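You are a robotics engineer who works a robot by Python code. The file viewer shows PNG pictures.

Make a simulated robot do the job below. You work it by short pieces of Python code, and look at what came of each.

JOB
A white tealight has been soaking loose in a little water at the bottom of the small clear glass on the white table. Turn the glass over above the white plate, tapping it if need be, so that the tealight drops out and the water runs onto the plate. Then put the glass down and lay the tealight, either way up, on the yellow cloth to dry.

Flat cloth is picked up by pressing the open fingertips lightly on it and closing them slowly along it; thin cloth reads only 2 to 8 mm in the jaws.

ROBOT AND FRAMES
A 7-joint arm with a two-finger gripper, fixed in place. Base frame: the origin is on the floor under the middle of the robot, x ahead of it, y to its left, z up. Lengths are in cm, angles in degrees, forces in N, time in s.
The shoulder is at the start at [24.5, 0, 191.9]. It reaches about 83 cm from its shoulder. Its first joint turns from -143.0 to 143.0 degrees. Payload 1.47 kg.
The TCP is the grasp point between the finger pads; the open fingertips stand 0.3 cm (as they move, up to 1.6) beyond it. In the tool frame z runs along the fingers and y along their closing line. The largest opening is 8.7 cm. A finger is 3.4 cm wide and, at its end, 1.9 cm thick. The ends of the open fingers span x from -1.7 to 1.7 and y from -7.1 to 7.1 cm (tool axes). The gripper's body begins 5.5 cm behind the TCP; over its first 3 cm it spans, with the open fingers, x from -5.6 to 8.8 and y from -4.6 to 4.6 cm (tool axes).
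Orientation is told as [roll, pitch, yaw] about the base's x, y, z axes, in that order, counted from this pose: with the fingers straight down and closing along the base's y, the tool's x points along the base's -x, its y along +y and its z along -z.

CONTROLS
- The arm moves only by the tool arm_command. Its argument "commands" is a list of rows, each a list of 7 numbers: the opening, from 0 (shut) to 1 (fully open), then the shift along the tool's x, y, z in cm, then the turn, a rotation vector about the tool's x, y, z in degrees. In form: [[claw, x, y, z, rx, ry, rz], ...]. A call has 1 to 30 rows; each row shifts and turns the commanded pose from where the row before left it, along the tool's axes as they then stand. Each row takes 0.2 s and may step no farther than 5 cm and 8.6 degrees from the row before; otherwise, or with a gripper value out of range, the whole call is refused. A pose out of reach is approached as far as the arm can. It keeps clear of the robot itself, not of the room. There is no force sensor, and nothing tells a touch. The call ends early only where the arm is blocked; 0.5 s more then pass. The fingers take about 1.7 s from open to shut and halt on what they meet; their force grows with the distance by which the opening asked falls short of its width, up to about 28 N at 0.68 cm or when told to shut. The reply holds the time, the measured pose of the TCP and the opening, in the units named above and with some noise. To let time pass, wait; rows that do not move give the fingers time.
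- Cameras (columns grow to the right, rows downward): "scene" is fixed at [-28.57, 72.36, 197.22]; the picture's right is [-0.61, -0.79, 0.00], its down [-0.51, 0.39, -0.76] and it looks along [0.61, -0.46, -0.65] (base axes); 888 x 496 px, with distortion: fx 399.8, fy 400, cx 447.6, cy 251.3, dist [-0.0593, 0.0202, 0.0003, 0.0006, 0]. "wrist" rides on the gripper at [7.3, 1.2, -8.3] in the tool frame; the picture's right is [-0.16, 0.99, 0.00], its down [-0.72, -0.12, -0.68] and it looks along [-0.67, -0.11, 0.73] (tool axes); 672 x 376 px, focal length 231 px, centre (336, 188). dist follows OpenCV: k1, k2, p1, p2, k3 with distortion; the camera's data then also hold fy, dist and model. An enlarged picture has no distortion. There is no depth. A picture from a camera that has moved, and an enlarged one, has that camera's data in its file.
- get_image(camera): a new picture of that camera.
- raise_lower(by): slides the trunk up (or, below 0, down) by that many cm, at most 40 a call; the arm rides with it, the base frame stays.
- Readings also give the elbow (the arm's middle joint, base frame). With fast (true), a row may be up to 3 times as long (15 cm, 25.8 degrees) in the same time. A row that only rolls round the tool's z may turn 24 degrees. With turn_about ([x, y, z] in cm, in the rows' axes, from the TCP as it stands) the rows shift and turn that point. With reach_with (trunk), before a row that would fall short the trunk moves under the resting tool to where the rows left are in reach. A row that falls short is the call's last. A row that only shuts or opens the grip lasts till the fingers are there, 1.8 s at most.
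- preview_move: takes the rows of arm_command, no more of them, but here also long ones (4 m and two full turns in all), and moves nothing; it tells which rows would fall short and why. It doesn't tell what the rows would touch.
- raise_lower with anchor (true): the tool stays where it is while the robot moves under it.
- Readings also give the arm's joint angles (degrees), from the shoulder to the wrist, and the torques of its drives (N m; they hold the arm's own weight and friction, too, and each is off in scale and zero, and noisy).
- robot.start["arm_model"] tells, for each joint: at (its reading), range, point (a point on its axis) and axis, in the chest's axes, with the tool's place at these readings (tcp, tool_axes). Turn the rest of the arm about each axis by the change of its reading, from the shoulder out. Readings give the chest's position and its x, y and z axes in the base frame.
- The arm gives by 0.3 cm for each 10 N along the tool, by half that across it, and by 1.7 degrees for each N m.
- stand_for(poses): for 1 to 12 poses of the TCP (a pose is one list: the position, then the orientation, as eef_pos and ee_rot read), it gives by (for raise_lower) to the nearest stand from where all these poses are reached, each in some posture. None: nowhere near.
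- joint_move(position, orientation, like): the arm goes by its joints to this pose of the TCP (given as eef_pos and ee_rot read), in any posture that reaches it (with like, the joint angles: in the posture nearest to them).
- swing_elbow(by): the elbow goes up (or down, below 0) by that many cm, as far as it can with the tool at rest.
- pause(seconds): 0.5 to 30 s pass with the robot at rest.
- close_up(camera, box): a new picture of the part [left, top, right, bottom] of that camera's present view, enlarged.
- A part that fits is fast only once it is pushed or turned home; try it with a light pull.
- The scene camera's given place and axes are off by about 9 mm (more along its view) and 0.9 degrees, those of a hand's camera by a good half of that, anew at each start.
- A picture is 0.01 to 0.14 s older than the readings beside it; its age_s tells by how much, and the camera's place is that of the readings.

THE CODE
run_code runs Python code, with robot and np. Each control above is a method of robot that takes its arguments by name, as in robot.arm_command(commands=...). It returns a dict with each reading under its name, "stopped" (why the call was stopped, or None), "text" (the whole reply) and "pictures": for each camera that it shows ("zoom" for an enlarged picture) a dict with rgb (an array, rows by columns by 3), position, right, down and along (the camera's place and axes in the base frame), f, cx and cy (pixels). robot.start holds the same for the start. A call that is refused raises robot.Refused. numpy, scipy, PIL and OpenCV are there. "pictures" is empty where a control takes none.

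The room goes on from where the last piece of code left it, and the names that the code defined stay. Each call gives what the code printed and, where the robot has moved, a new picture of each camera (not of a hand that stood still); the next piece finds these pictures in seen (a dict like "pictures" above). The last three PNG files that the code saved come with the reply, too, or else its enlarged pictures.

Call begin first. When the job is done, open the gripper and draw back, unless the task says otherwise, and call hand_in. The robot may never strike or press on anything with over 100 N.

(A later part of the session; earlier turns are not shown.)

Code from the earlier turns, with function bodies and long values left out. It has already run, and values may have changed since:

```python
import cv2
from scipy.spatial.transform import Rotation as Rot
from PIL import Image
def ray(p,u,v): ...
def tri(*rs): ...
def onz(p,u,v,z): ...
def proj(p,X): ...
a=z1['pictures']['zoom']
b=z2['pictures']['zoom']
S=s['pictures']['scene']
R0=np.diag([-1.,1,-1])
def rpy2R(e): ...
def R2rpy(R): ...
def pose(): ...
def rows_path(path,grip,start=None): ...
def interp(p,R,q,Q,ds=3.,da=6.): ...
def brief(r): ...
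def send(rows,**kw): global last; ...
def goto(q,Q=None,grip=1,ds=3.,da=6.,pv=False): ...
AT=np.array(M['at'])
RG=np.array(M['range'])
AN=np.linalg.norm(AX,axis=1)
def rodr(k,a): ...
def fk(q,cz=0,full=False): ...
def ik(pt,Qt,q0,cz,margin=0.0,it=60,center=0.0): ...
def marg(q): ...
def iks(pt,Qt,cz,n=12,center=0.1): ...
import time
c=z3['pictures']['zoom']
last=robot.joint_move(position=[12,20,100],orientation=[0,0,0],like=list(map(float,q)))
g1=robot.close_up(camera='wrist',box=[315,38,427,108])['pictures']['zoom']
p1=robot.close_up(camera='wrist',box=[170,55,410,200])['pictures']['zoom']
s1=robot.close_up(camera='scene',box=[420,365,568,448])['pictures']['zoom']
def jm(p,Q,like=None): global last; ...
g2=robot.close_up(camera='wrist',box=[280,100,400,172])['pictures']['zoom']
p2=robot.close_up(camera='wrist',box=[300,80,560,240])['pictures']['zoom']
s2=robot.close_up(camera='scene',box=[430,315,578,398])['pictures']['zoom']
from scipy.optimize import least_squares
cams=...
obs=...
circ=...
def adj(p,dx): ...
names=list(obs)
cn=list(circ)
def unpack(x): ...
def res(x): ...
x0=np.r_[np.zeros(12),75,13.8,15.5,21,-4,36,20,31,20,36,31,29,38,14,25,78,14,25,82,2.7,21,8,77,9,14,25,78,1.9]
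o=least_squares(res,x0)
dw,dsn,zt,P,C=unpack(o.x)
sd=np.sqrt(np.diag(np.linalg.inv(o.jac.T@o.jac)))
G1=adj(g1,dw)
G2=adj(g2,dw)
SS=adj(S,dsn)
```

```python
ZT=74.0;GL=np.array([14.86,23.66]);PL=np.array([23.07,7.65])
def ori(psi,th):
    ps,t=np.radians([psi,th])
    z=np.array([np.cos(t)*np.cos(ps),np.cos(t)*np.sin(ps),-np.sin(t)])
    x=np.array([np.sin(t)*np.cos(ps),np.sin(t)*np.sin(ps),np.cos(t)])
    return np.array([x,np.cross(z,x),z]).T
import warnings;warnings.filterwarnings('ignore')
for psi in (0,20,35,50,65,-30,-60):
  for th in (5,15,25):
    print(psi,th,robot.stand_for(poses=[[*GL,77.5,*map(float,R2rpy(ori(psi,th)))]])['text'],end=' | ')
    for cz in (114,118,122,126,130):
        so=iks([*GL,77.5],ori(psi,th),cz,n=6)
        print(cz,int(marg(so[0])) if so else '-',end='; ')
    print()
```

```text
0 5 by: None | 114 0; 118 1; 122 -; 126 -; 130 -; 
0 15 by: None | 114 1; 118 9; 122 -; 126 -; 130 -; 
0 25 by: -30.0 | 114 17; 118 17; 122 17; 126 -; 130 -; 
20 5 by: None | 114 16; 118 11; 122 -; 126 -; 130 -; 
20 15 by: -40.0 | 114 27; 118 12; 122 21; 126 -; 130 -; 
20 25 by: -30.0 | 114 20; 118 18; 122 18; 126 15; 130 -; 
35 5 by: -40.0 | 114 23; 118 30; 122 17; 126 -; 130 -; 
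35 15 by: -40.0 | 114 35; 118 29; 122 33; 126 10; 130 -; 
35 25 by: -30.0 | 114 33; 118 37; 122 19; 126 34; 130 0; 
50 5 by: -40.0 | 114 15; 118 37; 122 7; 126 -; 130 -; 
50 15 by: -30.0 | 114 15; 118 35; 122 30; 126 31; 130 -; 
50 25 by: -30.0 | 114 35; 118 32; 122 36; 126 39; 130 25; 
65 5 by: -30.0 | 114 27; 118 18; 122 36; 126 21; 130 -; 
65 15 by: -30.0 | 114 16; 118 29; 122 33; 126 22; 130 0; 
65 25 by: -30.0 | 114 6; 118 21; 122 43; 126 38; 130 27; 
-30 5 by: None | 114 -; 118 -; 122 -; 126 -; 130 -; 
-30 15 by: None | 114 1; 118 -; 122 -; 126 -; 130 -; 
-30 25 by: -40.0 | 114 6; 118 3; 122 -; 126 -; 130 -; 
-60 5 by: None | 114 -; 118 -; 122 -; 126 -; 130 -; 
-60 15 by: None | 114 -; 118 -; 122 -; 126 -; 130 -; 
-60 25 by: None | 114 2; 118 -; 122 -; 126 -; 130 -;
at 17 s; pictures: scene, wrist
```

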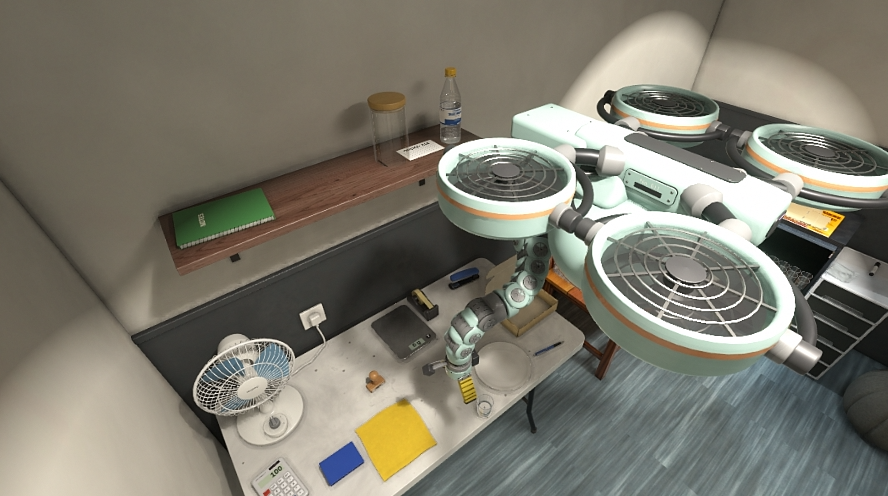

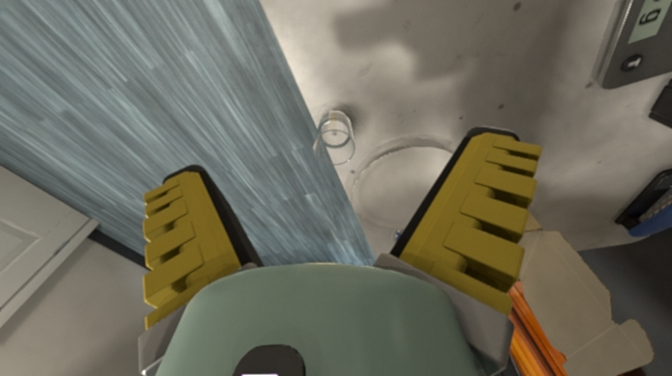

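```python
TH0=12.
def pourpath(psi,th0=TH0,h=3.0,step=8):
    out=[];u=np.array([np.cos(np.radians(psi)),np.sin(np.radians(psi)),0])
    for ph in np.arange(0,161,step):
        f=np.radians(ph);g=u*np.sin(f)+np.array([0,0,np.cos(f)]);n=u*np.cos(f)-np.array([0,0,np.sin(f)])
        zl=np.interp(ph,[0,45,75,115,135,160],[85,80.5,77.5,77.5,79.5,84])
        lip=np.r_[PL,zl]-1.5*u
        out.append((lip-h*g-2.7*n,ori(psi,th0+ph)))
    return out
def follow(path,q,cz,center=0.15,it=25):
    Qs=[];worst=0
    for i,(p,Q) in enumerate(path):
        q2,e,a_=ik(p,Q,q,cz if np.isscalar(cz) else cz[i],center=center,it=it)
        worst=max(worst,e+a_/3);Qs.append(q2);q=q2
    Qs=np.array(Qs)
    return Qs,worst,min(marg(q) for q in Qs),np.abs(np.diff(Qs,axis=0)*AN).max()
t0=time.time()
for psi in (0,45,90):
    path=pourpath(psi)
    for cz in (122,126,130):
        for q in iks(*path[0],cz,n=10)[:5]:
            Qs,w,m,j=follow(path,q,cz)
            if w<1.5: print(psi,cz,'err %.1f marg %.0f jump %.0f'%(w,m,j),Qs[0].round(),Qs[10].round(),Qs[-1].round())
print(time.time()-t0)
```

```text
0 122 err 0.0 marg 2 jump 27 [-62. -12. -20.  14.  37.  29. 149.] [-70. -16. -18.  27. 154.  20.  56.] [ 73. -17. -16.  22.  76.  32. -33.]
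0 122 err 0.0 marg 2 jump 27 [-79.  -9. -20.  14.  54.  31. 142.] [-70. -16. -18.  27. 154.  20.  56.] [ 73. -17. -16.  22.  76.  32. -33.]
0 126 err 0.0 marg 1 jump 27 [-94.  -2. -15.   6.  85.  35. 162.] [-61. -16. -14.  24. 156.  16.  57.] [ 80. -15. -12.  17.  79.  32. -23.]
0 130 err 0.0 marg 0 jump 31 [-139.    4.   -4.    3.  139.   33.  172.] [-53. -15. -11.  20. 155.  12.  56.] [ 83. -12. -10.  11.  84.  32.  -8.]
45 126 err 0.0 marg 0 jump 23 [-88. -13. -12.  15.  32.  24. 155.] [-64. -17. -10.  24. 164.  16.  15.] [ 52. -15. -15.  13.  60.  33. -13.]
45 130 err 0.0 marg 0 jump 32 [-127.   -3.  -10.    4.   78.   32.  170.] [-58. -16.  -7.  21. 164.  13.  15.] [ 33.  -6. -15.   1.  98.  36.  18.]
90 126 err 0.0 marg 1 jump 42 [ 13. -10.  23.  12. 110. -38.  19.] [ 10. -19. -11.  36. -13. -28.  63.] [ 67. -17.  -5.   9.  16.  33.  -2.]
90 130 err 0.0 marg 1 jump 81 [ 16.  -6.  20.   7.  91. -39.   6.] [  7. -18.  -8.  33. -11. -26.  72.] [-21.  -1. -16.   0. 111.  37.  15.]
12.760282278060913
at 17 s; pictures: none, as the robot has not moved
```

```python
def Rz(d): return Rot.from_euler('z',d,degrees=True).as_matrix()
HAND=np.array([[x,y,z] for x in(-1.7,1.7) for y in(-4.7,4.7) for z in(1.0,-2.5,-5.5)]+
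 [[4.6*np.cos(t),4.6*np.sin(t),z] for t in np.radians(np.arange(0,360,30)) for z in(-5.5,-9,-14,-20)]+
 [[x,y,z] for x in(6,9.3) for y in(-1,3.2) for z in(-6,-11)]+
 [[-5.6,y,-6] for y in(-3,3)]+[[-8,y,z] for y in(-3,3) for z in(-8.5,-13)])
def ground(X):
    r=np.linalg.norm(X[:,:2]-PL,axis=1)
    return np.where(r<10.6,np.interp(r,[0,6,9.5,10.6],[74.7,74.7,76.1,76.1]),np.where(X[:,0]>11.6,ZT,0))
def pourpose(psi,al,ph,th0=TH0,h=3.0,clr=1.3,back=1.0):
    # psi: hand heading when upright; mouth tips toward psi+al
    be=np.radians(psi+al);u=np.array([np.cos(be),np.sin(be),0]);f=np.radians(ph)
    T=Rot.from_rotvec(np.cross([0,0,1],u)*f).as_matrix()
    Q=T@ori(psi,th0);g=T[:,2];n=T@u
    lip=np.r_[PL,np.interp(ph,[0,45,75,115,135,180],[85,81,77.2,77.2,77.6,78])]-back*u
    p=lip-h*g-2.7*n
    X=p+HAND@Q.T;d=(X[:,2]-ground(X)).min()
    dz=max(0,clr-d)
    return p+[0,0,dz],Q,lip[2]+dz
for al in (0,30,-30,45,-45,60,-60,90,-90):
    print(al,[round(pourpose(45,al,ph)[2]-74.7,1) for ph in (0,30,60,75,90,105,120,135,150,165,180)])
t0=time.time();RES=[]
for al in (30,-30,50,-50):
  for be in (-80,-40,0,40,80):
    psi=be-al
    path=[pourpose(psi,al,ph)[:2] for ph in range(0,161,10)]
    for cz in (120,126):
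        for q in iks(*path[0],cz,n=6)[:4]:
            Qs,w,m,j=follow(path,q,cz,center=0.1,it=10)
            if w<1: RES.append((m,al,be,cz,j,Qs))
RES.sort(key=lambda r:-r[0])
for m,al,be,cz,j,Qs in RES[:25]: print(al,be,cz,'marg %.0f jump %.0f'%(m,j),Qs[0].round(),Qs[9].round(),Qs[-1].round())
print(time.time()-t0)
```

```text
0 [np.float64(10.3), np.float64(7.6), np.float64(4.4), np.float64(2.5), np.float64(2.5), np.float64(2.5), np.float64(2.6), np.float64(3.2), np.float64(5.5), np.float64(7.5), np.float64(11.1)]
30 [np.float64(10.3), np.float64(7.6), np.float64(4.4), np.float64(3.1), np.float64(2.5), np.float64(2.5), np.float64(2.6), np.float64(3.6), np.float64(5.7), np.float64(7.4), np.float64(11.1)]
-30 [np.float64(10.3), np.float64(7.6), np.float64(4.4), np.float64(3.1), np.float64(2.5), np.float64(2.5), np.float64(2.6), np.float64(4.4), np.float64(6.2), np.float64(7.7), np.float64(11.1)]
45 [np.float64(10.3), np.float64(7.6), np.float64(4.7), np.float64(3.6), np.float64(2.9), np.float64(2.5), np.float64(2.6), np.float64(4.1), np.float64(5.9), np.float64(7.4), np.float64(11.1)]
-45 [np.float64(10.3), np.float64(7.6), np.float64(4.7), np.float64(3.6), np.float64(2.9), np.float64(2.5), np.float64(3.2), np.float64(5.1), np.float64(6.6), np.float64(7.7), np.float64(11.1)]
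60 [np.float64(10.3), np.float64(7.6), np.float64(5.2), np.float64(4.2), np.float64(3.3), np.float64(2.9), np.float64(2.6), np.float64(4.6), np.float64(6.2), np.float64(7.4), np.float64(11.1)]
-60 [np.float64(10.3), np.float64(7.6), np.float64(5.2), np.float64(4.2), np.float64(3.3), np.float64(2.9), np.float64(4.2), np.float64(5.7), np.float64(7.0), np.float64(7.9), np.float64(11.1)]
90 [np.float64(11.8), np.float64(8.6), np.float64(6.6), np.float64(4.9), np.float64(4.4), np.float64(4.1), np.float64(4.0), np.float64(5.6), np.float64(9.1), np.float64(10.3), np.float64(11.1)]
-90 [np.float64(11.8), np.float64(8.6), np.float64(6.6), np.float64(4.9), np.float64(4.4), np.float64(4.5), np.float64(5.7), np.float64(9.0), np.float64(10.1), np.float64(10.7), np.float64(11.0)]
-50 80 120 marg 12 jump 15 [ -38.  -14.   11.   23.  -78.   28. -131.] [ -78.  -12.   13.   27. -108.   28.  -14.] [-109.   -7.   19.   21.  -59.   35.   47.]
-50 40 126 marg 11 jump 17 [ -41.  -16.    2.   17.  -52.   22. -161.] [ -57.  -14.    3.   22. -113.   21.  -26.] [-82.  -7.  12.  16. -69.  33.  31.]
50 -40 126 marg 10 jump 13 [-72.  15. -12.  -5.  -4. -35.  15.] [-18.  15. -23. -15.  -8. -15. -58.] [  18.   11.  -17.   -9.   -6.  -32. -138.]
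30 0 120 marg 7 jump 14 [-54. -10. -22.  14.  53.  33. 148.] [-36. -15. -24.  25. 117.  27.  37.] [ 37. -13. -20.  18.  76.  37. -18.]
30 40 120 marg 5 jump 15 [-99. -11. -19.  20.  61.  29. 131.] [-57. -14. -22.  26. 114.  25.  19.] [  7. -12. -22.  15.  65.  37. -17.]
50 40 120 marg 4 jump 15 [-33. -19. -16.  18.  19.  24. 159.] [-21. -21. -23.  23.  63.  18.  43.] [ 17. -14. -19.  13.  42.  36.  -5.]
-50 0 120 marg 4 jump 16 [   9.  -20.    4.   20.  -57.   23. -162.] [   8.  -18.    3.   26. -127.   26.  -34.] [-35. -12.   9.  25. -76.  31.  50.]
50 -80 126 marg 3 jump 14 [-40.  15. -12.  -6.   3. -33.  19.] [ 15.  13. -23. -16. -13. -10. -49.] [  64.    9.  -16.  -11.  -16.  -28. -135.]
-30 80 120 marg 3 jump 18 [ -60.  -19.    7.   24.  -49.   18. -146.] [ -79.  -12.    8.   29. -136.   30.   -1.] [-118.   -5.   19.   20.  -67.   38.   52.]
30 40 126 marg 2 jump 29 [-77.  -9. -14.  10.  53.  31. 157.] [-41. -15. -16.  21. 113.  21.  28.] [  1.  -3. -17.   1. 108.  38.  26.]
30 40 126 marg 2 jump 29 [-59. -10. -13.   9.  37.  30. 161.] [-30. -17. -16.  21. 106.  18.  26.] [  0.  -3. -17.   1. 108.  38.  25.]
50 -80 126 marg 2 jump 12 [-60.  16.  -2.  -7.  12. -32.   7.] [ 10.  13. -20. -17.  -5.  -9. -58.] [  63.    9.  -15.  -11.  -15.  -28. -136.]
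-50 80 126 marg 2 jump 15 [ -67.  -13.    8.   17.  -58.   24. -150.] [ -85.  -11.   10.   21. -108.   25.  -29.] [-109.   -3.   13.   11.  -82.   38.   19.]
50 80 126 marg 1 jump 48 [-14.  -8.  -1.  -2. -17.  36. 170.] [ 16.  -6.  -4. -10.  11.  36.  83.] [-50.   2. -16.  -4. 112.  39.  34.]
30 0 126 marg 1 jump 16 [-117.    2.   -6.    8.  143.   39.  168.] [-38. -11. -17.  21. 131.  27.  52.] [ 33.  -8. -15.   8. 104.  38.  11.]
-30 40 120 marg 1 jump 28 [  30.  -16.   13.   20.  -80.   30. -149.] [ -21.  -14.   -3.   29. -162.   31.  -28.] [-81.  -6.  15.  24. -71.  35.  62.]
-30 80 120 marg 1 jump 17 [ -14.  -14.   11.   22.  -80.   29. -134.] [ -66.  -11.    4.   29. -145.   34.  -12.] [-116.   -5.   19.   20.  -69.   39.   53.]
-50 80 126 marg 1 jump 14 [ -49.  -11.    8.   16.  -74.   27. -148.] [ -80.  -11.    9.   21. -112.   26.  -30.] [-108.   -3.   13.   11.  -84.   39.   19.]
50 80 126 marg 1 jump 35 [-96. -11. -12.  15.  54.  26. 150.] [-55. -15. -15.  20.  80.  20.  36.] [-50.   2. -16.  -4. 112.  39.  34.]
50 80 126 marg 1 jump 68 [ 50.  -4.  10.  -6. -83.  35. 146.] [ 55.  -6.   5. -10. -28.  36.  61.] [-50.   2. -16.  -4. 111.  39.  34.]
-30 0 120 marg 1 jump 30 [  45.  -19.   11.   17.  -58.   28. -166.] [  46.  -19.    3.   27. -163.   27.  -51.] [-43.  -9.   9.  26. -82.  34.  64.]
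50 40 126 marg 1 jump 23 [-79.  -5. -15.   7.  78.  35. 165.] [-35. -13. -17.  17.  86.  25.  49.] [-25.   0. -16.  -1. 121.  39.  33.]
-30 0 126 marg 0 jump 29 [-112.   -7.  -25.    8. -124.  -39.  -26.] [ -50.  -18.   -9.   23. -144.   12.    3.] [-64.  -9.  10.  19. -72.  29.  39.]
-30 0 120 marg 0 jump 30 [  23.  -20.    5.   18.  -46.   25. -169.] [  46.  -19.    3.   27. -163.   27.  -51.] [-43.  -9.   9.  26. -82.  34.  64.]
-50 -80 126 marg 0 jump 42 [ -75.    7.  -14.   -9.  118.   32. -159.] [-47.   1. -13. -14.  36.  36. -77.] [  8.  -4.   3. -10. -72.  39. -61.]
16.716618537902832
at 17 s; pictures: none, as the robot has not moved
```

```python
t0=time.time();RES=[]
for al in (55,70):
  for be in (-30,10,50,85):
    psi=be-al
    path=[pourpose(psi,al,ph)[:2] for ph in range(0,171,10)]
    for cz in (118,123,128):
        for q in iks(*path[11],cz,n=8,center=0.2)[:5]:
            Qa,w,m,j=follow(path[11::-1],q,cz,center=0.15,it=10)
            Qb,w2,m2,j2=follow(path[11:],q,cz,center=0.15,it=10)
            if max(w,w2)<1: RES.append((min(m,m2),al,be,cz,max(j,j2),np.vstack([Qa[::-1],Qb[1:]])))
RES.sort(key=lambda r:-r[0])
for m,al,be,cz,j,Qs in RES[:25]: print(al,be,cz,'marg %.0f jump %.0f'%(m,j),Qs[0].round(),Qs[9].round(),Qs[-1].round())
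print(time.time()-t0)
for cz in (118,123):
  for q in iks([*GL,77.8],ori(45,12),cz,n=30,center=0.2): print(cz,q.round(),round(marg(q)),fk(q,cz,True)[2][3].round())
```

```text
70 85 118 marg 19 jump 10 [-99. -15. -19.  24.  57.  25. 129.] [-63. -17. -22.  23.  53.  22.  42.] [-41. -16. -26.  20.  15.  30. -27.]
70 85 118 marg 19 jump 11 [-100.  -15.  -19.   24.   58.   25.  129.] [-72. -15. -21.  23.  62.  25.  37.] [-50. -14. -27.  21.  21.  31. -34.]
55 85 118 marg 15 jump 13 [-110.  -16.  -18.   24.   56.   23.  130.] [-71. -18. -24.  26.  72.  19.  26.] [-34. -13. -24.  17.  28.  34. -31.]
55 85 118 marg 12 jump 13 [-110.  -16.  -18.   24.   57.   24.  129.] [-82. -15. -22.  26.  82.  24.  21.] [-42. -11. -24.  17.  34.  35. -36.]
70 50 118 marg 11 jump 11 [-74. -12. -23.  20.  56.  30. 135.] [-42. -15. -24.  20.  59.  28.  49.] [ -8. -16. -25.  17.  21.  35. -22.]
70 -30 123 marg 10 jump 11 [-68.  17. -12.  -9.   4. -31.  16.] [-28.  15. -20. -11.   1. -25. -66.] [  -9.   14.  -18.  -10.    1.  -36. -144.]
70 -30 128 marg 9 jump 17 [-125.   11.   10.  -11. -143.   27.  161.] [-119.   10.   11.  -12. -115.   26.   60.] [-108.    6.   13.   -9. -130.   36.  -20.]
70 50 118 marg 8 jump 10 [-67. -14. -23.  20.  50.  29. 139.] [ -5. -21. -18.  20.  31.  22.  65.] [ 17. -19. -18.  16.   8.  34.  -9.]
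55 10 118 marg 7 jump 11 [-51. -11. -24.  16.  58.  34. 144.] [-16. -19. -27.  22.  70.  24.  50.] [ 40. -16. -19.  15.  41.  37. -12.]
55 -30 118 marg 7 jump 13 [ -5. -13. -22.  11.  58.  36. 165.] [  9. -18. -26.  22.  84.  27.  56.] [ 64. -17. -17.  18.  56.  35. -18.]
70 -30 118 marg 6 jump 10 [-62.  21. -17. -13.   9. -29.  18.] [-26.  19. -25. -15.  11. -23. -66.] [  -1.   17.  -25.  -14.    8.  -34. -140.]
70 10 118 marg 6 jump 11 [-89.  20. -19. -14.   0. -30.  18.] [-59.  20. -24. -15.   6. -25. -70.] [ -42.   19.  -22.  -13.    6.  -37. -147.]
55 85 128 marg 4 jump 18 [-81. -11. -10.  11.  42.  27. 160.] [-58. -13. -13.  17.  75.  21.  45.] [-84.   5. -10.  -4. 133.  37.  20.]
55 85 128 marg 4 jump 66 [ 63.  -4.  10.  -4. -93.  33. 153.] [ 46.  -7.   3.  -7. -23.  34.  68.] [-84.   5. -10.  -4. 133.  37.  20.]
55 85 128 marg 4 jump 24 [-78. -11.  -9.  11.  39.  26. 161.] [-31. -16. -10.  18.  52.  16.  51.] [-84.   5. -10.  -4. 133.  37.  20.]
55 85 128 marg 4 jump 23 [-79. -11. -10.  11.  41.  27. 160.] [-46. -15. -12.  18.  64.  19.  47.] [-84.   5. -10.  -4. 133.  37.  20.]
70 85 123 marg 3 jump 42 [-62. -16. -13.  19.  33.  22. 153.] [ 14. -20.  -3.  19.  -2.  18.  82.] [-19. -13. -17.  12.  16.  35. -16.]
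70 50 118 marg 3 jump 10 [-59. -16. -23.  20.  42.  27. 143.] [ 13. -23. -12.  21.  21.  20.  72.] [ 29. -20. -15.  16.   4.  33.  -4.]
70 85 123 marg 3 jump 44 [-33. -19.  -8.  19.   7.  20. 169.] [ 50. -19.   6.  18. -27.  21.  97.] [-19. -13. -17.  12.  16.  35. -16.]
55 -30 128 marg 3 jump 13 [-86.  14.  -7.  -3.  -2. -36.   9.] [-30.  14. -19. -12.  -7. -19. -66.] [  -8.   11.  -11.   -4.   -2.  -38. -154.]
70 10 123 marg 2 jump 11 [-94.  17. -14. -10.  -7. -32.  16.] [-65.  17. -17. -11.  -2. -27. -72.] [ -49.   16.  -16.   -9.   -2.  -38. -151.]
70 -30 128 marg 2 jump 11 [-77.  14.  -6.  -4.   3. -35.  11.] [-38.  13. -13.  -7.   0. -28. -73.] [ -22.   12.  -11.   -6.   -0.  -38. -153.]
70 85 123 marg 1 jump 45 [-33. -19.  -8.  19.   7.  20. 169.] [ 70. -18.  10.  17. -40.  23. 103.] [-19. -13. -17.  12.  16.  35. -16.]
55 10 123 marg 1 jump 19 [-103.   17.  -15.  -10.  -11.  -32.   16.] [-73.  20. -15. -17.   4. -16. -80.] [ -41.   15.  -13.   -8.   -0.  -37. -153.]
70 -30 128 marg 1 jump 37 [-132.    6.   11.   -4. -134.   32.  169.] [-107.    0.    8.    9. -117.   34.  110.] [-111.    4.   13.   -7. -124.   38.  -16.]
14.943739175796509
118 [ 100.   -8.   18.   -5. -128.   24.  123.] 36 [15.  4. 90.]
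118 [-95.  -5. -18.  18.  47.  19. 115.] 36 [13.  0. 89.]
118 [-11. -12. -16.   2. -40.  28. 138.] 34 [15.  9. 92.]
118 [-27.  -9. -19.   0. -22.  29. 136.] 29 [16. 10. 91.]
118 [-44.  -4. -22.  -1.  -1.  31. 136.] 23 [16. 11. 90.]
118 [-68. -10. -25.  17.   3.  17. 137.] 22 [ 9.  2. 94.]
118 [-117.   -1.  -23.   13. -129.  -32.  -60.] 22 [ 9. -1. 90.]
118 [122.   2.  27.  -1.  12. -30. -52.] 19 [ 7. -1. 92.]
118 [ -3. -15.  -5.  -3. 130. -37. -47.] 5 [12.  3. 93.]
118 [136.   7.  27. -16. 164.  10. 140.] 0 [ 4. -0. 94.]
118 [-105.   13.  -13.  -14.   80.   33. -172.] 0 [10. 21. 93.]
123 [-83.  -1. -17.   7.  39.  26. 138.] 34 [14.  8. 92.]
123 [-119.    1.  -19.    8. -116.  -34.  -45.] 15 [ 9.  2. 93.]
123 [-125.   13.  -17.  -10.  -78.  -35.    2.] 12 [ 2. 12. 98.]
123 [141.   2.  21.   6.   0. -35. -42.] 0 [10.  3. 94.]
123 [-137.   14.    1.  -12.   89.   26. -172.] 0 [ 5. 17. 97.]
at 17 s; pictures: none, as the robot has not moved
```

```python
cz=last['chest position'][2];DZ=cz-118
QG=ori(42,12)
pre=np.r_[GL,77.1]-8*QG[:,2]+[0,0,DZ+1]
q,e,a_=ik(pre,QG,[-95,-5,-18,18,47,19,115],cz,center=0.1);print(pre,q,e,a_,marg(q))
jm(pre,QG,like=q)
```

```text
[  9.04  18.42 110.07] [-100.93   -3.14  -23.09   13.72   42.43   27.4   120.98] 0.0010441057826934995 0.0028421177913063567 25.811978503842216
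t 20.4 pos [9.02, 18.37, 110.05] rot [-0.4, 78.1, -138.6] w 8.65 q [-118.2, 1.1, -30.3, 9.6, 46.9, 38.4, 119.7] elbow [5.63, -3.23, 121.78] chest z 148.53 STOP None
at 20 s; pictures: scene, wrist
```

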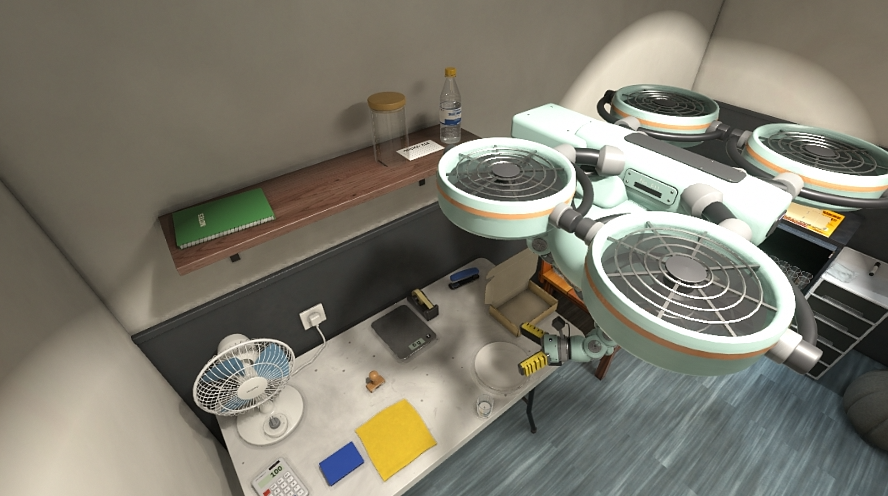

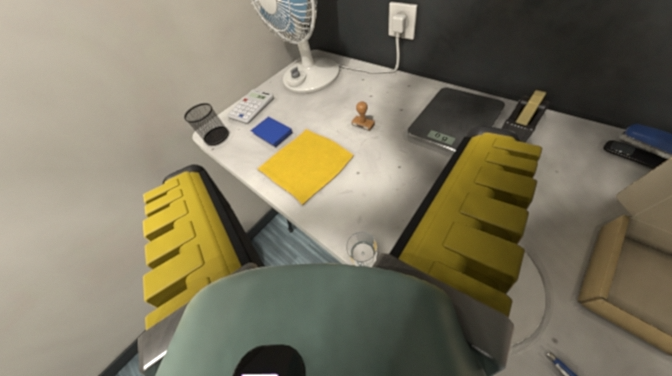

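```python
def fullpath(al,be,dz,phs=(0,20,40,60,75,90,105,120,135,150,165)):
    psi=be-al;o=np.array([0,0,dz])
    g=np.r_[GL,77.1]+0.5*QG[:,2]
    path=[(g+o,QG),(g+o+[1,0,5],QG)]
    path+=[(pourpose(psi,al,ph,h=3.4,back=2)[0]+o,pourpose(psi,al,ph,h=3.4,back=2)[1]) for ph in phs]
    return path
for al,be in ((60,85),(70,85),(60,60),(70,60),(45,85),(45,60),(80,90)):
  for czz in (116,119,122):
    t=robot.preview_move(commands=rows_path(fullpath(al,be,148.5-czz),1))['text']
    print(al,be,czz,t[:200])
```

```text
60 85 116 would fall short: row 3, 4, 5, 6, 7, 8, 9, 10, 11, 12, 13 (row 3: joint 1, 3 at its end (1 is at the shoulder); short by 11.0 cm and 9.0 degrees; the last pose is in reach with the trunk moved by 5.0 
60 85 119 would fall short: row 3, 4, 5, 6, 7, 8, 9, 10, 11, 12, 13 (row 3: joint 1, 3, 6 at its end (1 is at the shoulder); short by 4.6 cm and 3.0 degrees; another posture of the arm reaches the last pose; wi
60 85 122 would fall short: row 4, 5, 6, 7, 8, 9, 10, 11, 12, 13 (row 4: joint 1, 3, 6 at its end (1 is at the shoulder); short by 0.6 cm and 10.0 degrees; another posture of the arm reaches the last pose; with
70 85 116 would fall short: row 3, 4, 5, 6, 7, 8, 9, 10, 11, 12, 13 (row 3: joint 1, 3, 6 at its end (1 is at the shoulder); short by 7.9 cm and 9.0 degrees; the last pose is in reach with the trunk moved by 5.
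70 85 119 would fall short: row 3, 4, 5, 6, 7, 8, 9, 10, 11, 12, 13 (row 3: joint 3, 6 at its end (1 is at the shoulder); short by 4.0 cm and 5.0 degrees; another posture of the arm reaches the last pose; with 
70 85 122 would fall short: row 4, 5, 6, 7, 8, 9, 10, 11, 12, 13 (row 4: joint 3, 6 at its end (1 is at the shoulder); short by 0.6 cm and 10.0 degrees; the last pose is in reach with the trunk moved by -5.0 cm
60 60 116 would fall short: row 3, 4, 5, 6, 7, 8, 9, 10, 11, 12, 13 (row 3: joint 3, 6 at its end (1 is at the shoulder); short by 8.6 cm and 17.0 degrees; another posture of the arm reaches the last pose; with
60 60 119 would fall short: row 3, 4, 5, 6, 7, 8, 9, 10, 11, 12, 13 (row 3: joint 3, 6 at its end (1 is at the shoulder); short by 6.8 cm and 13.0 degrees; another posture of the arm reaches the last pose; with
60 60 122 would fall short: row 4, 5, 6, 7, 8, 9, 10, 11, 12, 13 (row 4: the arm would meet the robot's body; short by 1.0 cm and 17.0 degrees; another posture of the arm reaches the last pose; with reach_with 
70 60 116 would fall short: row 3, 4, 5, 6, 7, 8, 9, 10, 11, 12, 13 (row 3: joint 3, 6 at its end (1 is at the shoulder); short by 10.1 cm and 25.0 degrees; another posture of the arm reaches the last pose; wit
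70 60 119 would fall short: row 3, 4, 5, 6, 7, 8, 9, 10, 11, 12, 13 (row 3: joint 3, 6 at its end (1 is at the shoulder); short by 8.8 cm and 22.0 degrees; another posture of the arm reaches the last pose; with
70 60 122 would fall short: row 3, 4, 5, 6, 7, 8, 9, 10, 11, 12, 13 (row 3: the arm would meet the robot's body; short by 3.3 cm and 8.0 degrees; another posture of the arm reaches the last pose; with reach_wit
45 85 116 would fall short: row 3, 4, 5, 6, 7, 8, 9, 10, 11, 12, 13 (row 3: joint 1, 3 at its end (1 is at the shoulder); short by 13.6 cm and 1.0 degrees; another posture of the arm reaches the last pose; with
45 85 119 would fall short: row 3, 4, 5, 6, 7, 8, 9, 10, 11, 12, 13 (row 3: joint 1, 3 at its end (1 is at the shoulder); short by 9.0 cm and 0.0 degrees; another posture of the arm reaches the last pose; with 
45 85 122 would fall short: row 4, 5, 6, 7, 8, 9, 10, 11, 12, 13 (row 4: joint 1, 3 at its end (1 is at the shoulder); short by 1.1 cm and 20.0 degrees; another posture of the arm reaches the last pose; with re
45 60 116 would fall short: row 3, 4, 5, 6, 7, 8, 9, 10, 11, 12, 13 (row 3: joint 1, 3, 6 at its end (1 is at the shoulder); short by 6.5 cm and 8.0 degrees; another posture of the arm reaches the last pose; wi
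45 60 119 would fall short: row 3, 4, 5, 6, 7, 8, 9, 10, 11, 12, 13 (row 3: joint 3, 6 at its end (1 is at the shoulder); short by 4.4 cm and 5.0 degrees; another posture of the arm reaches the last pose; with 
45 60 122 would fall short: row 4, 5, 6, 7, 8, 9, 10, 11, 12, 13 (row 4: joint 3, 6 at its end (1 is at the shoulder); short by 1.0 cm and 16.0 degrees; another posture of the arm reaches the last pose; with re
80 90 116 would fall short: row 3, 4, 5, 6, 7, 8, 9, 10, 11, 12, 13 (row 3: joint 1, 3, 6 at its end (1 is at the shoulder); short by 6.8 cm and 9.0 degrees; no clear posture reaches the last pose from here; wi
80 90 119 would fall short: row 3, 4, 5, 6, 7, 8, 9, 10, 11, 12, 13 (row 3: joint 3, 6 at its end (1 is at the shoulder); short by 4.4 cm and 6.0 degrees; no clear posture reaches the last pose from here; it do
80 90 122 would fall short: row 4, 5, 6, 9, 10, 11, 12, 13 (row 4: joint 3, 6 at its end (1 is at the shoulder); short by 0.6 cm and 6.0 degrees; no clear posture reaches the last pose from here; it does with t
at 20 s; pictures: scene, wrist
```

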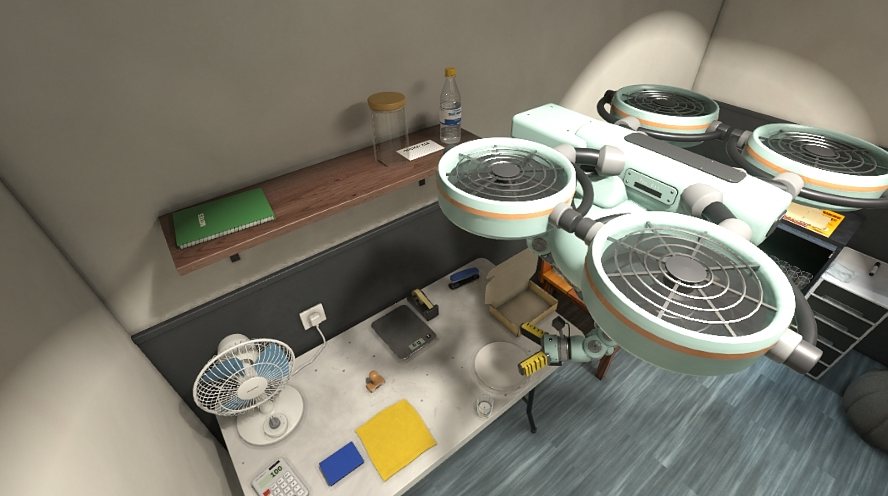

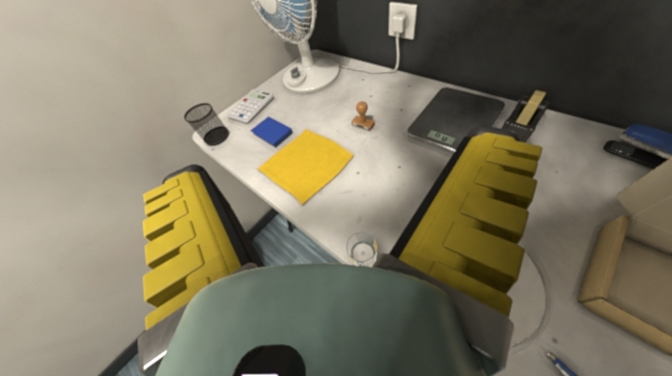

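```python
for q,cz_,pp in (([-107.3,-2.9,-31.3,29.4,118.3,31.5,-97.0],148.49,[11.97,19.82,100.08]),([-61.6,2.7,-28.6,16.6,123.1,28.4,1.5],148.31,[18.1,32.27,96.9]),(last['joint angles'],148.53,last['eef_pos'])):
    p,Q,pts,_=fk(q,cz_,True);print(p,pp,R2rpy(Q),pts[3])
print(last['text'])
```

```text
[  8.24  13.39 115.21] [11.97, 19.82, 100.08] [-0.11 -0.03 -0.04] [  6.48  -0.81 125.19]
[ 17.1   31.99 111.13] [18.1, 32.27, 96.9] [   0.26   -0.11 -100.11] [ 14.72  16.72 123.54]
[  2.49   8.87 118.32] [9.02, 18.37, 110.05] [  -0.08   77.86 -138.1 ] [  5.44  -0.71 124.53]
t: 20.4
eef_pos: [9.02, 18.37, 110.05]
ee_rot: [-0.4, 78.1, -138.6]
grip_width: 8.65
joint angles: [-118.2, 1.1, -30.3, 9.6, 46.9, 38.4, 119.7]
joint torques: [0.09, 4.99, -5.61, 1.23, -1.92, 0.57, -0.09]
elbow: [5.63, -3.23, 121.78]
trunk travel left (down, up): [-85.9, 38.1]
chest position: [0.11, 0.07, 148.53]
chest axes: [[1.0, 0.0, 0.0001], [0.0, 1.0, 0.0], [-0.0001, 0.0, 1.0]]
at 20 s; pictures: none, as the robot has not moved
```

```python
SUB=[(0,0.,(0,0,-1)),(1,8.5,(0,-1,0)),(1,4.7,(0,-1,0)),(1,4.7,(0,-1,0)),(2,4.7,(-1,0,0)),(2,4.7,(-1,0,0)),
 (3,4.7,(0,-1,0)),(3,4.7,(0,-1,0)),(3,4.7,(0,-1,0)),(3,4.7,(0,-1,0)),(4,4.7,(0,0,-1)),(5,4.8,(0,-1,0)),(5,4.7,(0,-1,0)),(5,4.7,(0,-1,0)),(6,6.0,(0,0,-1))]
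SJ=np.array([x[0] for x in SUB]);SM=np.eye(7)[SJ]
JAX=[np.array(x,float) for x in [(0,0,-1),(0,-1,0),(-1,0,0),(0,-1,0),(0,0,-1),(0,-1,0),(0,0,-1)]]
def fk(q,cz=0,full=False):
    R=np.eye(3);t=np.array([24.55,0.05,8.45+cz]);pts=[];axs=[]
    Rs=[rodr(JAX[i],np.radians(q[i])) for i in range(7)]
    for j,L,_ in SUB:
        t=t-L*R[:,2];pts.append(t);axs.append(R@JAX[j]);R=R@Rs[j]
    p=t-12.24*R[:,2];Q=R@R0
    return (p,Q,np.array(pts),np.array(axs)) if full else (p,Q)
for q,cz_,pp in (([-107.3,-2.9,-31.3,29.4,118.3,31.5,-97.0],148.49,[11.97,19.82,100.08]),([-61.6,2.7,-28.6,16.6,123.1,28.4,1.5],148.31,[18.1,32.27,96.9]),(last['joint angles'],148.53,last['eef_pos']),(AT,183.5,[7.83,47.35,163.88])):
    p,Q,pts,_=fk(q,cz_,True);print(p,pp,R2rpy(Q),pts[9])
def ik(pt,Qt,q0,cz,margin=0.0,it=60,center=0.0):
    q=np.array(q0,float);lo=RG[:,0]+margin/AN;hi=RG[:,1]-margin/AN
    q=np.clip(q,lo,hi);mid=(lo+hi)/2;half=(hi-lo)/2
    for k in range(it):
        p,Q,pts,axs=fk(q,cz,True)
        e=np.r_[pt-p,20*Rot.from_matrix(Qt@Q.T).as_rotvec()]
        J=np.vstack([np.cross(axs,p-pts).T,20*axs.T])@SM/AN
        free=np.ones(7,bool)
        g=-center*((q-mid)/half)**5/np.radians(half*AN)*(k<it-3)
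        for _ in range(4):
            Jf=J*free
            Ji=Jf.T@np.linalg.inv(Jf@Jf.T+0.3*np.eye(6))
            d=Ji@e+(np.eye(7)-Ji@Jf)@(g*free)
            bad=((q<=lo+1e-6)&(d<0)|(q>=hi-1e-6)&(d>0))&free
            if not bad.any():break
            free&=~bad
        m=np.abs(d).max()
        if m>0.3:d*=0.3/m
        q=np.clip(q+np.degrees(d)/AN,lo,hi)
        if m<2e-4:break
    p,Q=fk(q,cz)
    return q,np.linalg.norm(pt-p),np.degrees(np.linalg.norm(Rot.from_matrix(Qt@Q.T).as_rotvec()))
def balld(q,cz):
    p,Q,pts,_=fk(q,cz,True)
    X=np.vstack([pts[3:],p+HAND[-16:]@Q.T])
    D=X-[0,0,cz];return (np.sqrt(D[:,0]**2+D[:,1]**2+(D[:,2]*17/14)**2)).min()-17
t0=time.time()
for psi,th in ((30,12),(45,12),(55,15),(65,25)):
  for cz in (112,116,120,124,128,132):
    so=iks([*GL,77.2],ori(psi,th),cz,n=10,center=0.15)
    print(psi,th,cz,*[f'{q.round()} m{marg(q):.0f} b{balld(q,cz):.0f}' for q in so[:3]],sep=' | ')
print(time.time()-t0)
```

```text
[12.16 19.98 99.95] [11.97, 19.82, 100.08] [-0.1  -0.02 -0.07] [ 10.17   4.03 123.61]
[18.1  32.28 96.76] [18.1, 32.27, 96.9] [   0.26   -0.1  -100.14] [ 15.64  16.89 122.53]
[  9.14  18.4  110.07] [9.02, 18.37, 110.05] [  -0.16   77.86 -138.2 ] [  5.95  -3.27 121.84]
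[  7.81  47.36 163.86] [7.83, 47.35, 163.88] [ 0.02  0.05 -0.02] [ 14.68  32.58 184.95]
30 | 12 | 112 | [-117.    2.  -29.   16.   47.   36.  105.] m9 b10 | [ 70.  -0.  32. -14.  40. -35. -72.] m9 b10 | [-119.    2.  -28.   16. -131.  -36.  -76.] m8 b10
30 | 12 | 116 | [-116.   25.  -27.  -14.  -44.  -35.   -8.] m12 b4 | [-102.    1.  -29.   10.   45.   36.  118.] m8 b10 | [121.  11.  33.  -7.  -4. -32. -53.] m7 b9
30 | 12 | 120 | [-24. -17. -21.   7. -30.  30. 143.] m20 b5 | [-42. -11. -26.   3.  -8.  34. 134.] m16 b8 | [-117.   20.  -22.  -10.  -59.  -37.  -12.] m7 b7
30 | 12 | 124 | [ -4. -14. -10.   1. -35.  34. 145.] m16 b6 | [-125.   13.  -15.   -0.  -77.  -38.  -30.] m3 b8 | [-125.   13.  -15.   -0.  103.   38.  150.] m3 b8
30 | 12 | 128
30 | 12 | 132
45 | 12 | 112
45 | 12 | 116 | [-123.   -2.  -26.   18. -132.  -30.  -72.] m18 b10 | [-112.   -4.  -30.   16.   35.   29.  113.] m12 b10 | [ 78.   6.  32. -15.  23. -27. -63.] m7 b10
45 | 12 | 120 | [-109.   -2.  -25.   13. -136.  -31.  -60.] m22 b10 | [  68.    1.   24.  -13. -133.   31.  119.] m16 b10 | [ 58. -22.  24.  16. 121. -33.  -1.] m5 b5
45 | 12 | 124 | [-39. -13. -20.   7. -21.  27. 145.] m27 b8 | [-16. -18. -13.  10. 136. -26. -21.] m19 b5 | [-105.    1.  -22.    7. -128.  -33.  -48.] m18 b10
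45 | 12 | 128 | [  1. -11.  -5.  -1. -46.  32. 148.] m20 b8 | [ 33. -10.   7.  -2. 105. -34. -32.] m15 b8 | [-141.   11.  -10.   -0.  -78.  -34.  -27.] m0 b8
45 | 12 | 132
55 | 15 | 112 | [-136.   -5.  -32.   25.   40.   24.   96.] m5 b11
55 | 15 | 116 | [-127.   -5.  -29.   21.   42.   24.  104.] m14 b11
55 | 15 | 120 | [-116.   -5.  -26.   17.   41.   24.  114.] m21 b11 | [-92. -10. -30.  16.   9.  21. 127.] m11 b10 | [ 84.   9.  30. -16.  16. -22. -56.] m4 b10
55 | 15 | 124 | [-109.   -3.  -22.   13.   44.   26.  124.] m28 b10 | [-109.   -3.  -22.   13. -137.  -26.  -56.] m27 b10 | [-63. -12. -24.  12. -11.  21. 142.] m23 b9
55 | 15 | 128 | [-91.  -2. -20.   5.  34.  29. 139.] m31 b10 | [-55.  -8. -19.   5.  -6.  26. 144.] m28 b9 | [  52.   -2.   14.   -9. -108.   30.  133.] m27 b10
55 | 15 | 132
65 | 25 | 112
65 | 25 | 116 | [-141.   -7.  -31.   28.   56.   19.   85.] m0 b11
65 | 25 | 120 | [-120.   -9.  -32.   23.   40.   15.  101.] m9 b11
65 | 25 | 124 | [-112.   -8.  -25.   20. -136.  -17.  -71.] m22 b11 | [-100.  -10.  -28.   19.   26.   14.  117.] m16 b10 | [-61. -18. -30.  19. 129. -12. -16.] m11 b7
65 | 25 | 128 | [-109.   -6.  -20.   16.   49.   19.  118.] m32 b10 | [-112.   -5.  -19.   16. -128.  -19.  -63.] m29 b11 | [-34. -18. -18.  17. 117. -14.  -2.] m18 b5
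65 | 25 | 132 | [109.   7.  18.  -9.   8. -18. -38.] m31 b10 | [ 86.   4.  18. -10.  35. -20. -46.] m29 b10 | [-114.   -2.  -15.   11. -122.  -22.  -51.] m27 b10
6.032090187072754
at 20 s; pictures: none, as the robot has not moved
```

```python
t0=time.time();RES=[]
for al in (0,35,55,70,-50):
  for be in (-40,0,45,85):
    psi=be-al
    path=[pourpose(psi,al,ph,h=3.4,back=2)[:2] for ph in range(0,166,15)]
    for cz in (124,129,134,139):
        for q in iks(*path[7],cz,n=6,center=0.15)[:4]:
            Qb,w2,m2,j2=follow(path[7:],q,cz,center=0.15,it=10)
            if w2>1: continue
            Qa,w,m,j=follow(path[7::-1],q,cz,center=0.15,it=10)
            if max(w,w2)<1: RES.append((min(m,m2),al,be,cz,max(j,j2),np.vstack([Qa[::-1],Qb[1:]])))
RES.sort(key=lambda r:-r[0])
for m,al,be,cz,j,Qs in RES[:40]: print(al,be,cz,'marg %.0f jump %.0f b %.0f'%(m,j,min(balld(q,cz) for q in Qs)),Qs[0].round(),Qs[6].round(),Qs[-1].round())
print(time.time()-t0)
```

```text
70 0 124 marg 0 jump 16 b 2 [ 24. -20. -21.   9.  13.  37. 168.] [ 33. -23. -30.  14.  17.  32.  73.] [ 82. -23. -12.  13.   7.  39.   8.]
70 45 124 marg 0 jump 20 b -1 [-23. -20. -25.  12.   7.  34. 159.] [ -3. -23. -31.  15.   7.  31.  68.] [ 52. -23.  -9.  12.  -3.  39.   6.]
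35 0 129 marg 0 jump 49 b 6 [ 24. -16.  -7.   2.   3.  39. 172.] [-74.  -6. -35.  28. 104.  39.  55.] [100. -17. -13.   8.  27.  39.   3.]
55 0 129 marg 0 jump 30 b 8 [-125.   16.   -1.   -3.    1.  -39.    1.] [-31.  21. -32. -15.  -1. -23. -68.] [ -49.   18.   -7.   -8.    8.  -39. -157.]
55 0 129 marg 0 jump 33 b 2 [ 28. -16. -12.   3.  13.  39. 172.] [  8. -18. -36.  14.  40.  30.  64.] [109. -19.  -3.   8.  14.  39.  14.]
70 -40 124 marg 0 jump 17 b 6 [ 49. -19. -23.   8.  25.  39. 172.] [ 66. -24. -30.  16.  22.  30.  76.] [ 98. -22. -20.  15.  15.  38.   3.]
70 85 124 marg 0 jump 17 b -1 [-65. -21. -28.  16.   2.  29. 157.] [-35. -24. -32.  18.  -4.  26.  66.] [  2. -21. -18.  13. -11.  37.  -4.]
70 85 129 marg 0 jump 25 b 6 [-126.   14.  -23.  -10.  -38.  -35.   19.] [-100.   17.  -24.  -13.  -26.  -30.  -73.] [-141.   19.   -1.   -9.  -12.  -39. -170.]
-50 0 129 marg 0 jump 54 b 6 [  50.  -12.   26.   11.  -63.   38. -167.] [  79.  -13.   36.   31. -101.   37.  -50.] [-34. -10.  23.  17. -50.  38.  31.]
-50 45 134 marg 0 jump 54 b 6 [ -33.  -12.   14.    9.  -47.   32. -167.] [-39. -13.  24.  24. -85.  26. -29.] [-141.  -10.   16.    4.  -18.   39.    9.]
17.98654341697693
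at 20 s; pictures: none, as the robot has not moved
```

```python
def marg6(q): return (np.minimum(q-RG[:,0],RG[:,1]-q)*AN)[:6].min()
t0=time.time()
RG7=RG[6].copy();RG[6]=[-400,400]
for psi in (30,60,90,120,-30,-90):
  for th in (0,10,20,35,55):
    out=[]
    for cz in (122,126,130,134,138,142):
        so=[q for q in iks([22,8,82],ori(psi,th),cz,n=5,center=0.15) if balld(q,cz)>6]
        out.append('%d:%s'%(cz,'%2.0f'%max(marg6(q) for q in so) if so else ' -'))
    print(psi,th,*out)
RG[6]=RG7
print(time.time()-t0)
```

```text
30 0 122:14 126: 5 130: 6 134: - 138: - 142: -
30 10 122: 2 126:17 130:16 134:17 138: - 142: -
30 20 122: - 126: 3 130:14 134:32 138:30 142: -
30 35 122: - 126: - 130: 0 134:17 138:25 142:37
30 55 122: - 126: - 130: - 134: 4 138: 8 142:31
60 0 122:14 126:26 130:20 134: - 138: - 142: -
60 10 122: 0 126: - 130:28 134:31 138: - 142: -
60 20 122: - 126: - 130:22 134:29 138:35 142: -
60 35 122: - 126: - 130: 0 134:19 138:30 142:35
60 55 122: - 126: - 130: 0 134: 0 138:22 142:23
90 0 122: 9 126:18 130:30 134: 0 138: - 142: -
90 10 122: 0 126: 9 130:21 134:28 138:12 142: -
90 20 122: - 126: 4 130:19 134:19 138:34 142: -
90 35 122: - 126: - 130: 4 134:21 138:30 142:32
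90 55 122: - 126: - 130: 0 134: 4 138:12 142:28
120 0 122:20 126:14 130:26 134: 1 138: - 142: -
120 10 122: 8 126:20 130:27 134:21 138:11 142: -
120 20 122: 0 126: 9 130:23 134:34 138:23 142:26
120 35 122: - 126: - 130: 0 134:27 138:32 142:41
120 55 122: - 126: - 130: 0 134: 7 138:24 142:33
-30 0 122: 5 126: - 130: - 134: - 138: - 142: -
-30 10 122: 0 126: 9 130: 6 134: - 138: - 142: -
-30 20 122: - 126: 8 130:14 134:14 138: - 142: -
-30 35 122: - 126: 0 130: 8 134:15 138:27 142:26
-30 55 122: - 126: 3 130: - 134:13 138:20 142:30
-90 0 122: 2 126: - 130: - 134: - 138: - 142: -
-90 10 122: 0 126:16 130: 0 134: - 138: - 142: -
-90 20 122: - 126: - 130:11 134:13 138: - 142: -
-90 35 122: - 126: - 130: 2 134:17 138:33 142: -
-90 55 122: - 126: 0 130: 1 134: 2 138:19 142:27
23.164860725402832
at 20 s; pictures: none, as the robot has not moved
```

```python
def overlay_tool(name,box,plane='xz'):
    z=robot.close_up(camera='scene',box=box)['pictures']['zoom'];zc=adj(z,dsn)
    im=np.ascontiguousarray(z['rgb']).copy();p,R=pose()
    for i in range(-12,13,2):
        for k in range(-24,5,2):
            X=p+R@(np.array([i,0,k]) if plane=='xz' else np.array([0,i,k]))
            u=proj(zc,X)[0]
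            cv2.circle(im,(int(u[0]),int(u[1])),2 if (i%10 and k%10) else 3,(255,0,0) if (i==0 or k==0) else ((0,0,255) if (i%10==0 or k%10==0) else (255,255,255)),-1)
    Image.fromarray(im).save(name);return zc
p,R=pose();v=p-S['position'];v/=np.linalg.norm(v);print(R.T@v)
vt=R.T@v;ang=np.degrees(np.arctan2(vt[0],vt[1]));print(ang)
Q=R@Rz(-ang-180) if abs(ang)<90 and False else R@Rz(-ang)
print(Q.T@v)
goto(p,Q,pv=True)
goto(p,R@Rz(-ang-180),pv=True)
```

```text
[-0.8   0.6   0.09]
-53.00520572429199
[0.   1.   0.09]
every row is in reach
every row is in reach
at 20 s; pictures: scene, wrist
```

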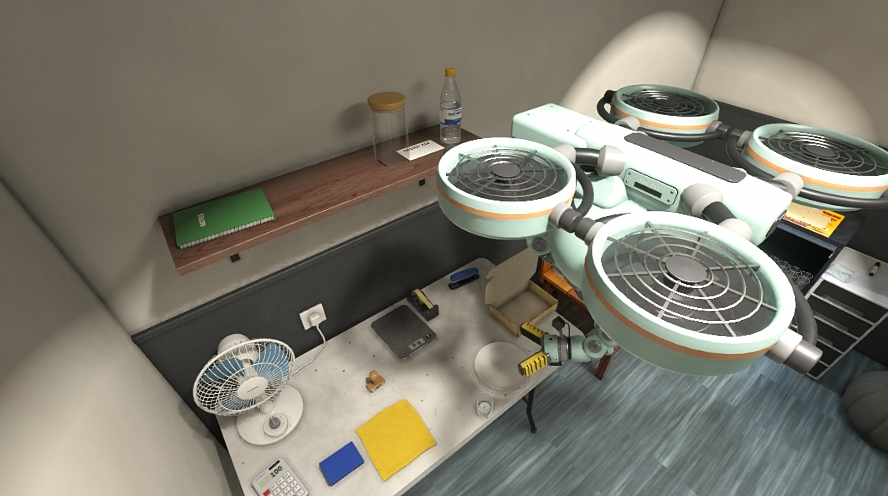

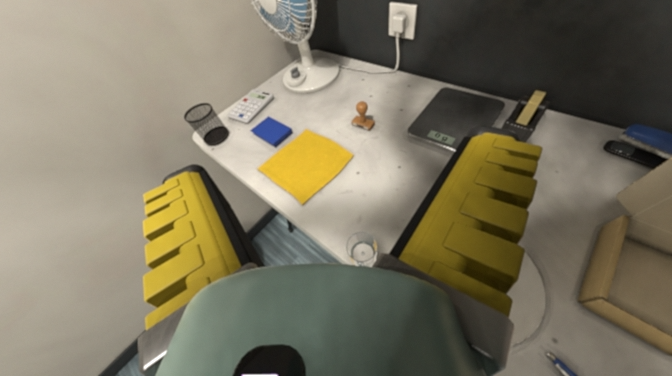

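```python
p,R=pose()
p=p+3*R[:,2]+[0,0,-2]
goto(p,R@Rz(-ang-90),grip=0.62,da=8)
send([[0.62,0,0,0,0,0,0]]*5)
overlay_tool('h_yz.png',[490,305,638,395],'yz')
goto(p,R@Rz(-ang-180),grip=0.62,da=8)
overlay_tool('h_xz.png',[490,305,638,395],'xz');
```

```text
t 21.8 pos [11.17, 20.38, 107.71] rot [70.3, 51.2, -63.6] w 5.5 q [-109.7, -0.1, -28.7, 8.9, 44.3, 36.1, 86.0] elbow [6.44, -1.99, 120.58] chest z 148.53 STOP None
t 22.9 pos [11.19, 20.39, 107.71] rot [70.1, 51.4, -63.9] w 5.5 q [-109.8, -0.1, -28.7, 9.0, 44.3, 36.0, 86.1] elbow [6.44, -1.99, 120.58] chest z 148.53 STOP None
t 25.7 pos [11.18, 20.21, 107.13] rot [75.6, -36.4, -39.4] w 5.5 q [-97.7, -2.0, -29.9, 6.6, 33.9, 36.0, -0.6] elbow [6.28, -1.73, 121.01] chest z 148.53 STOP None
at 26 s; pictures: scene, wrist, h_yz.png, h_xz.png
```

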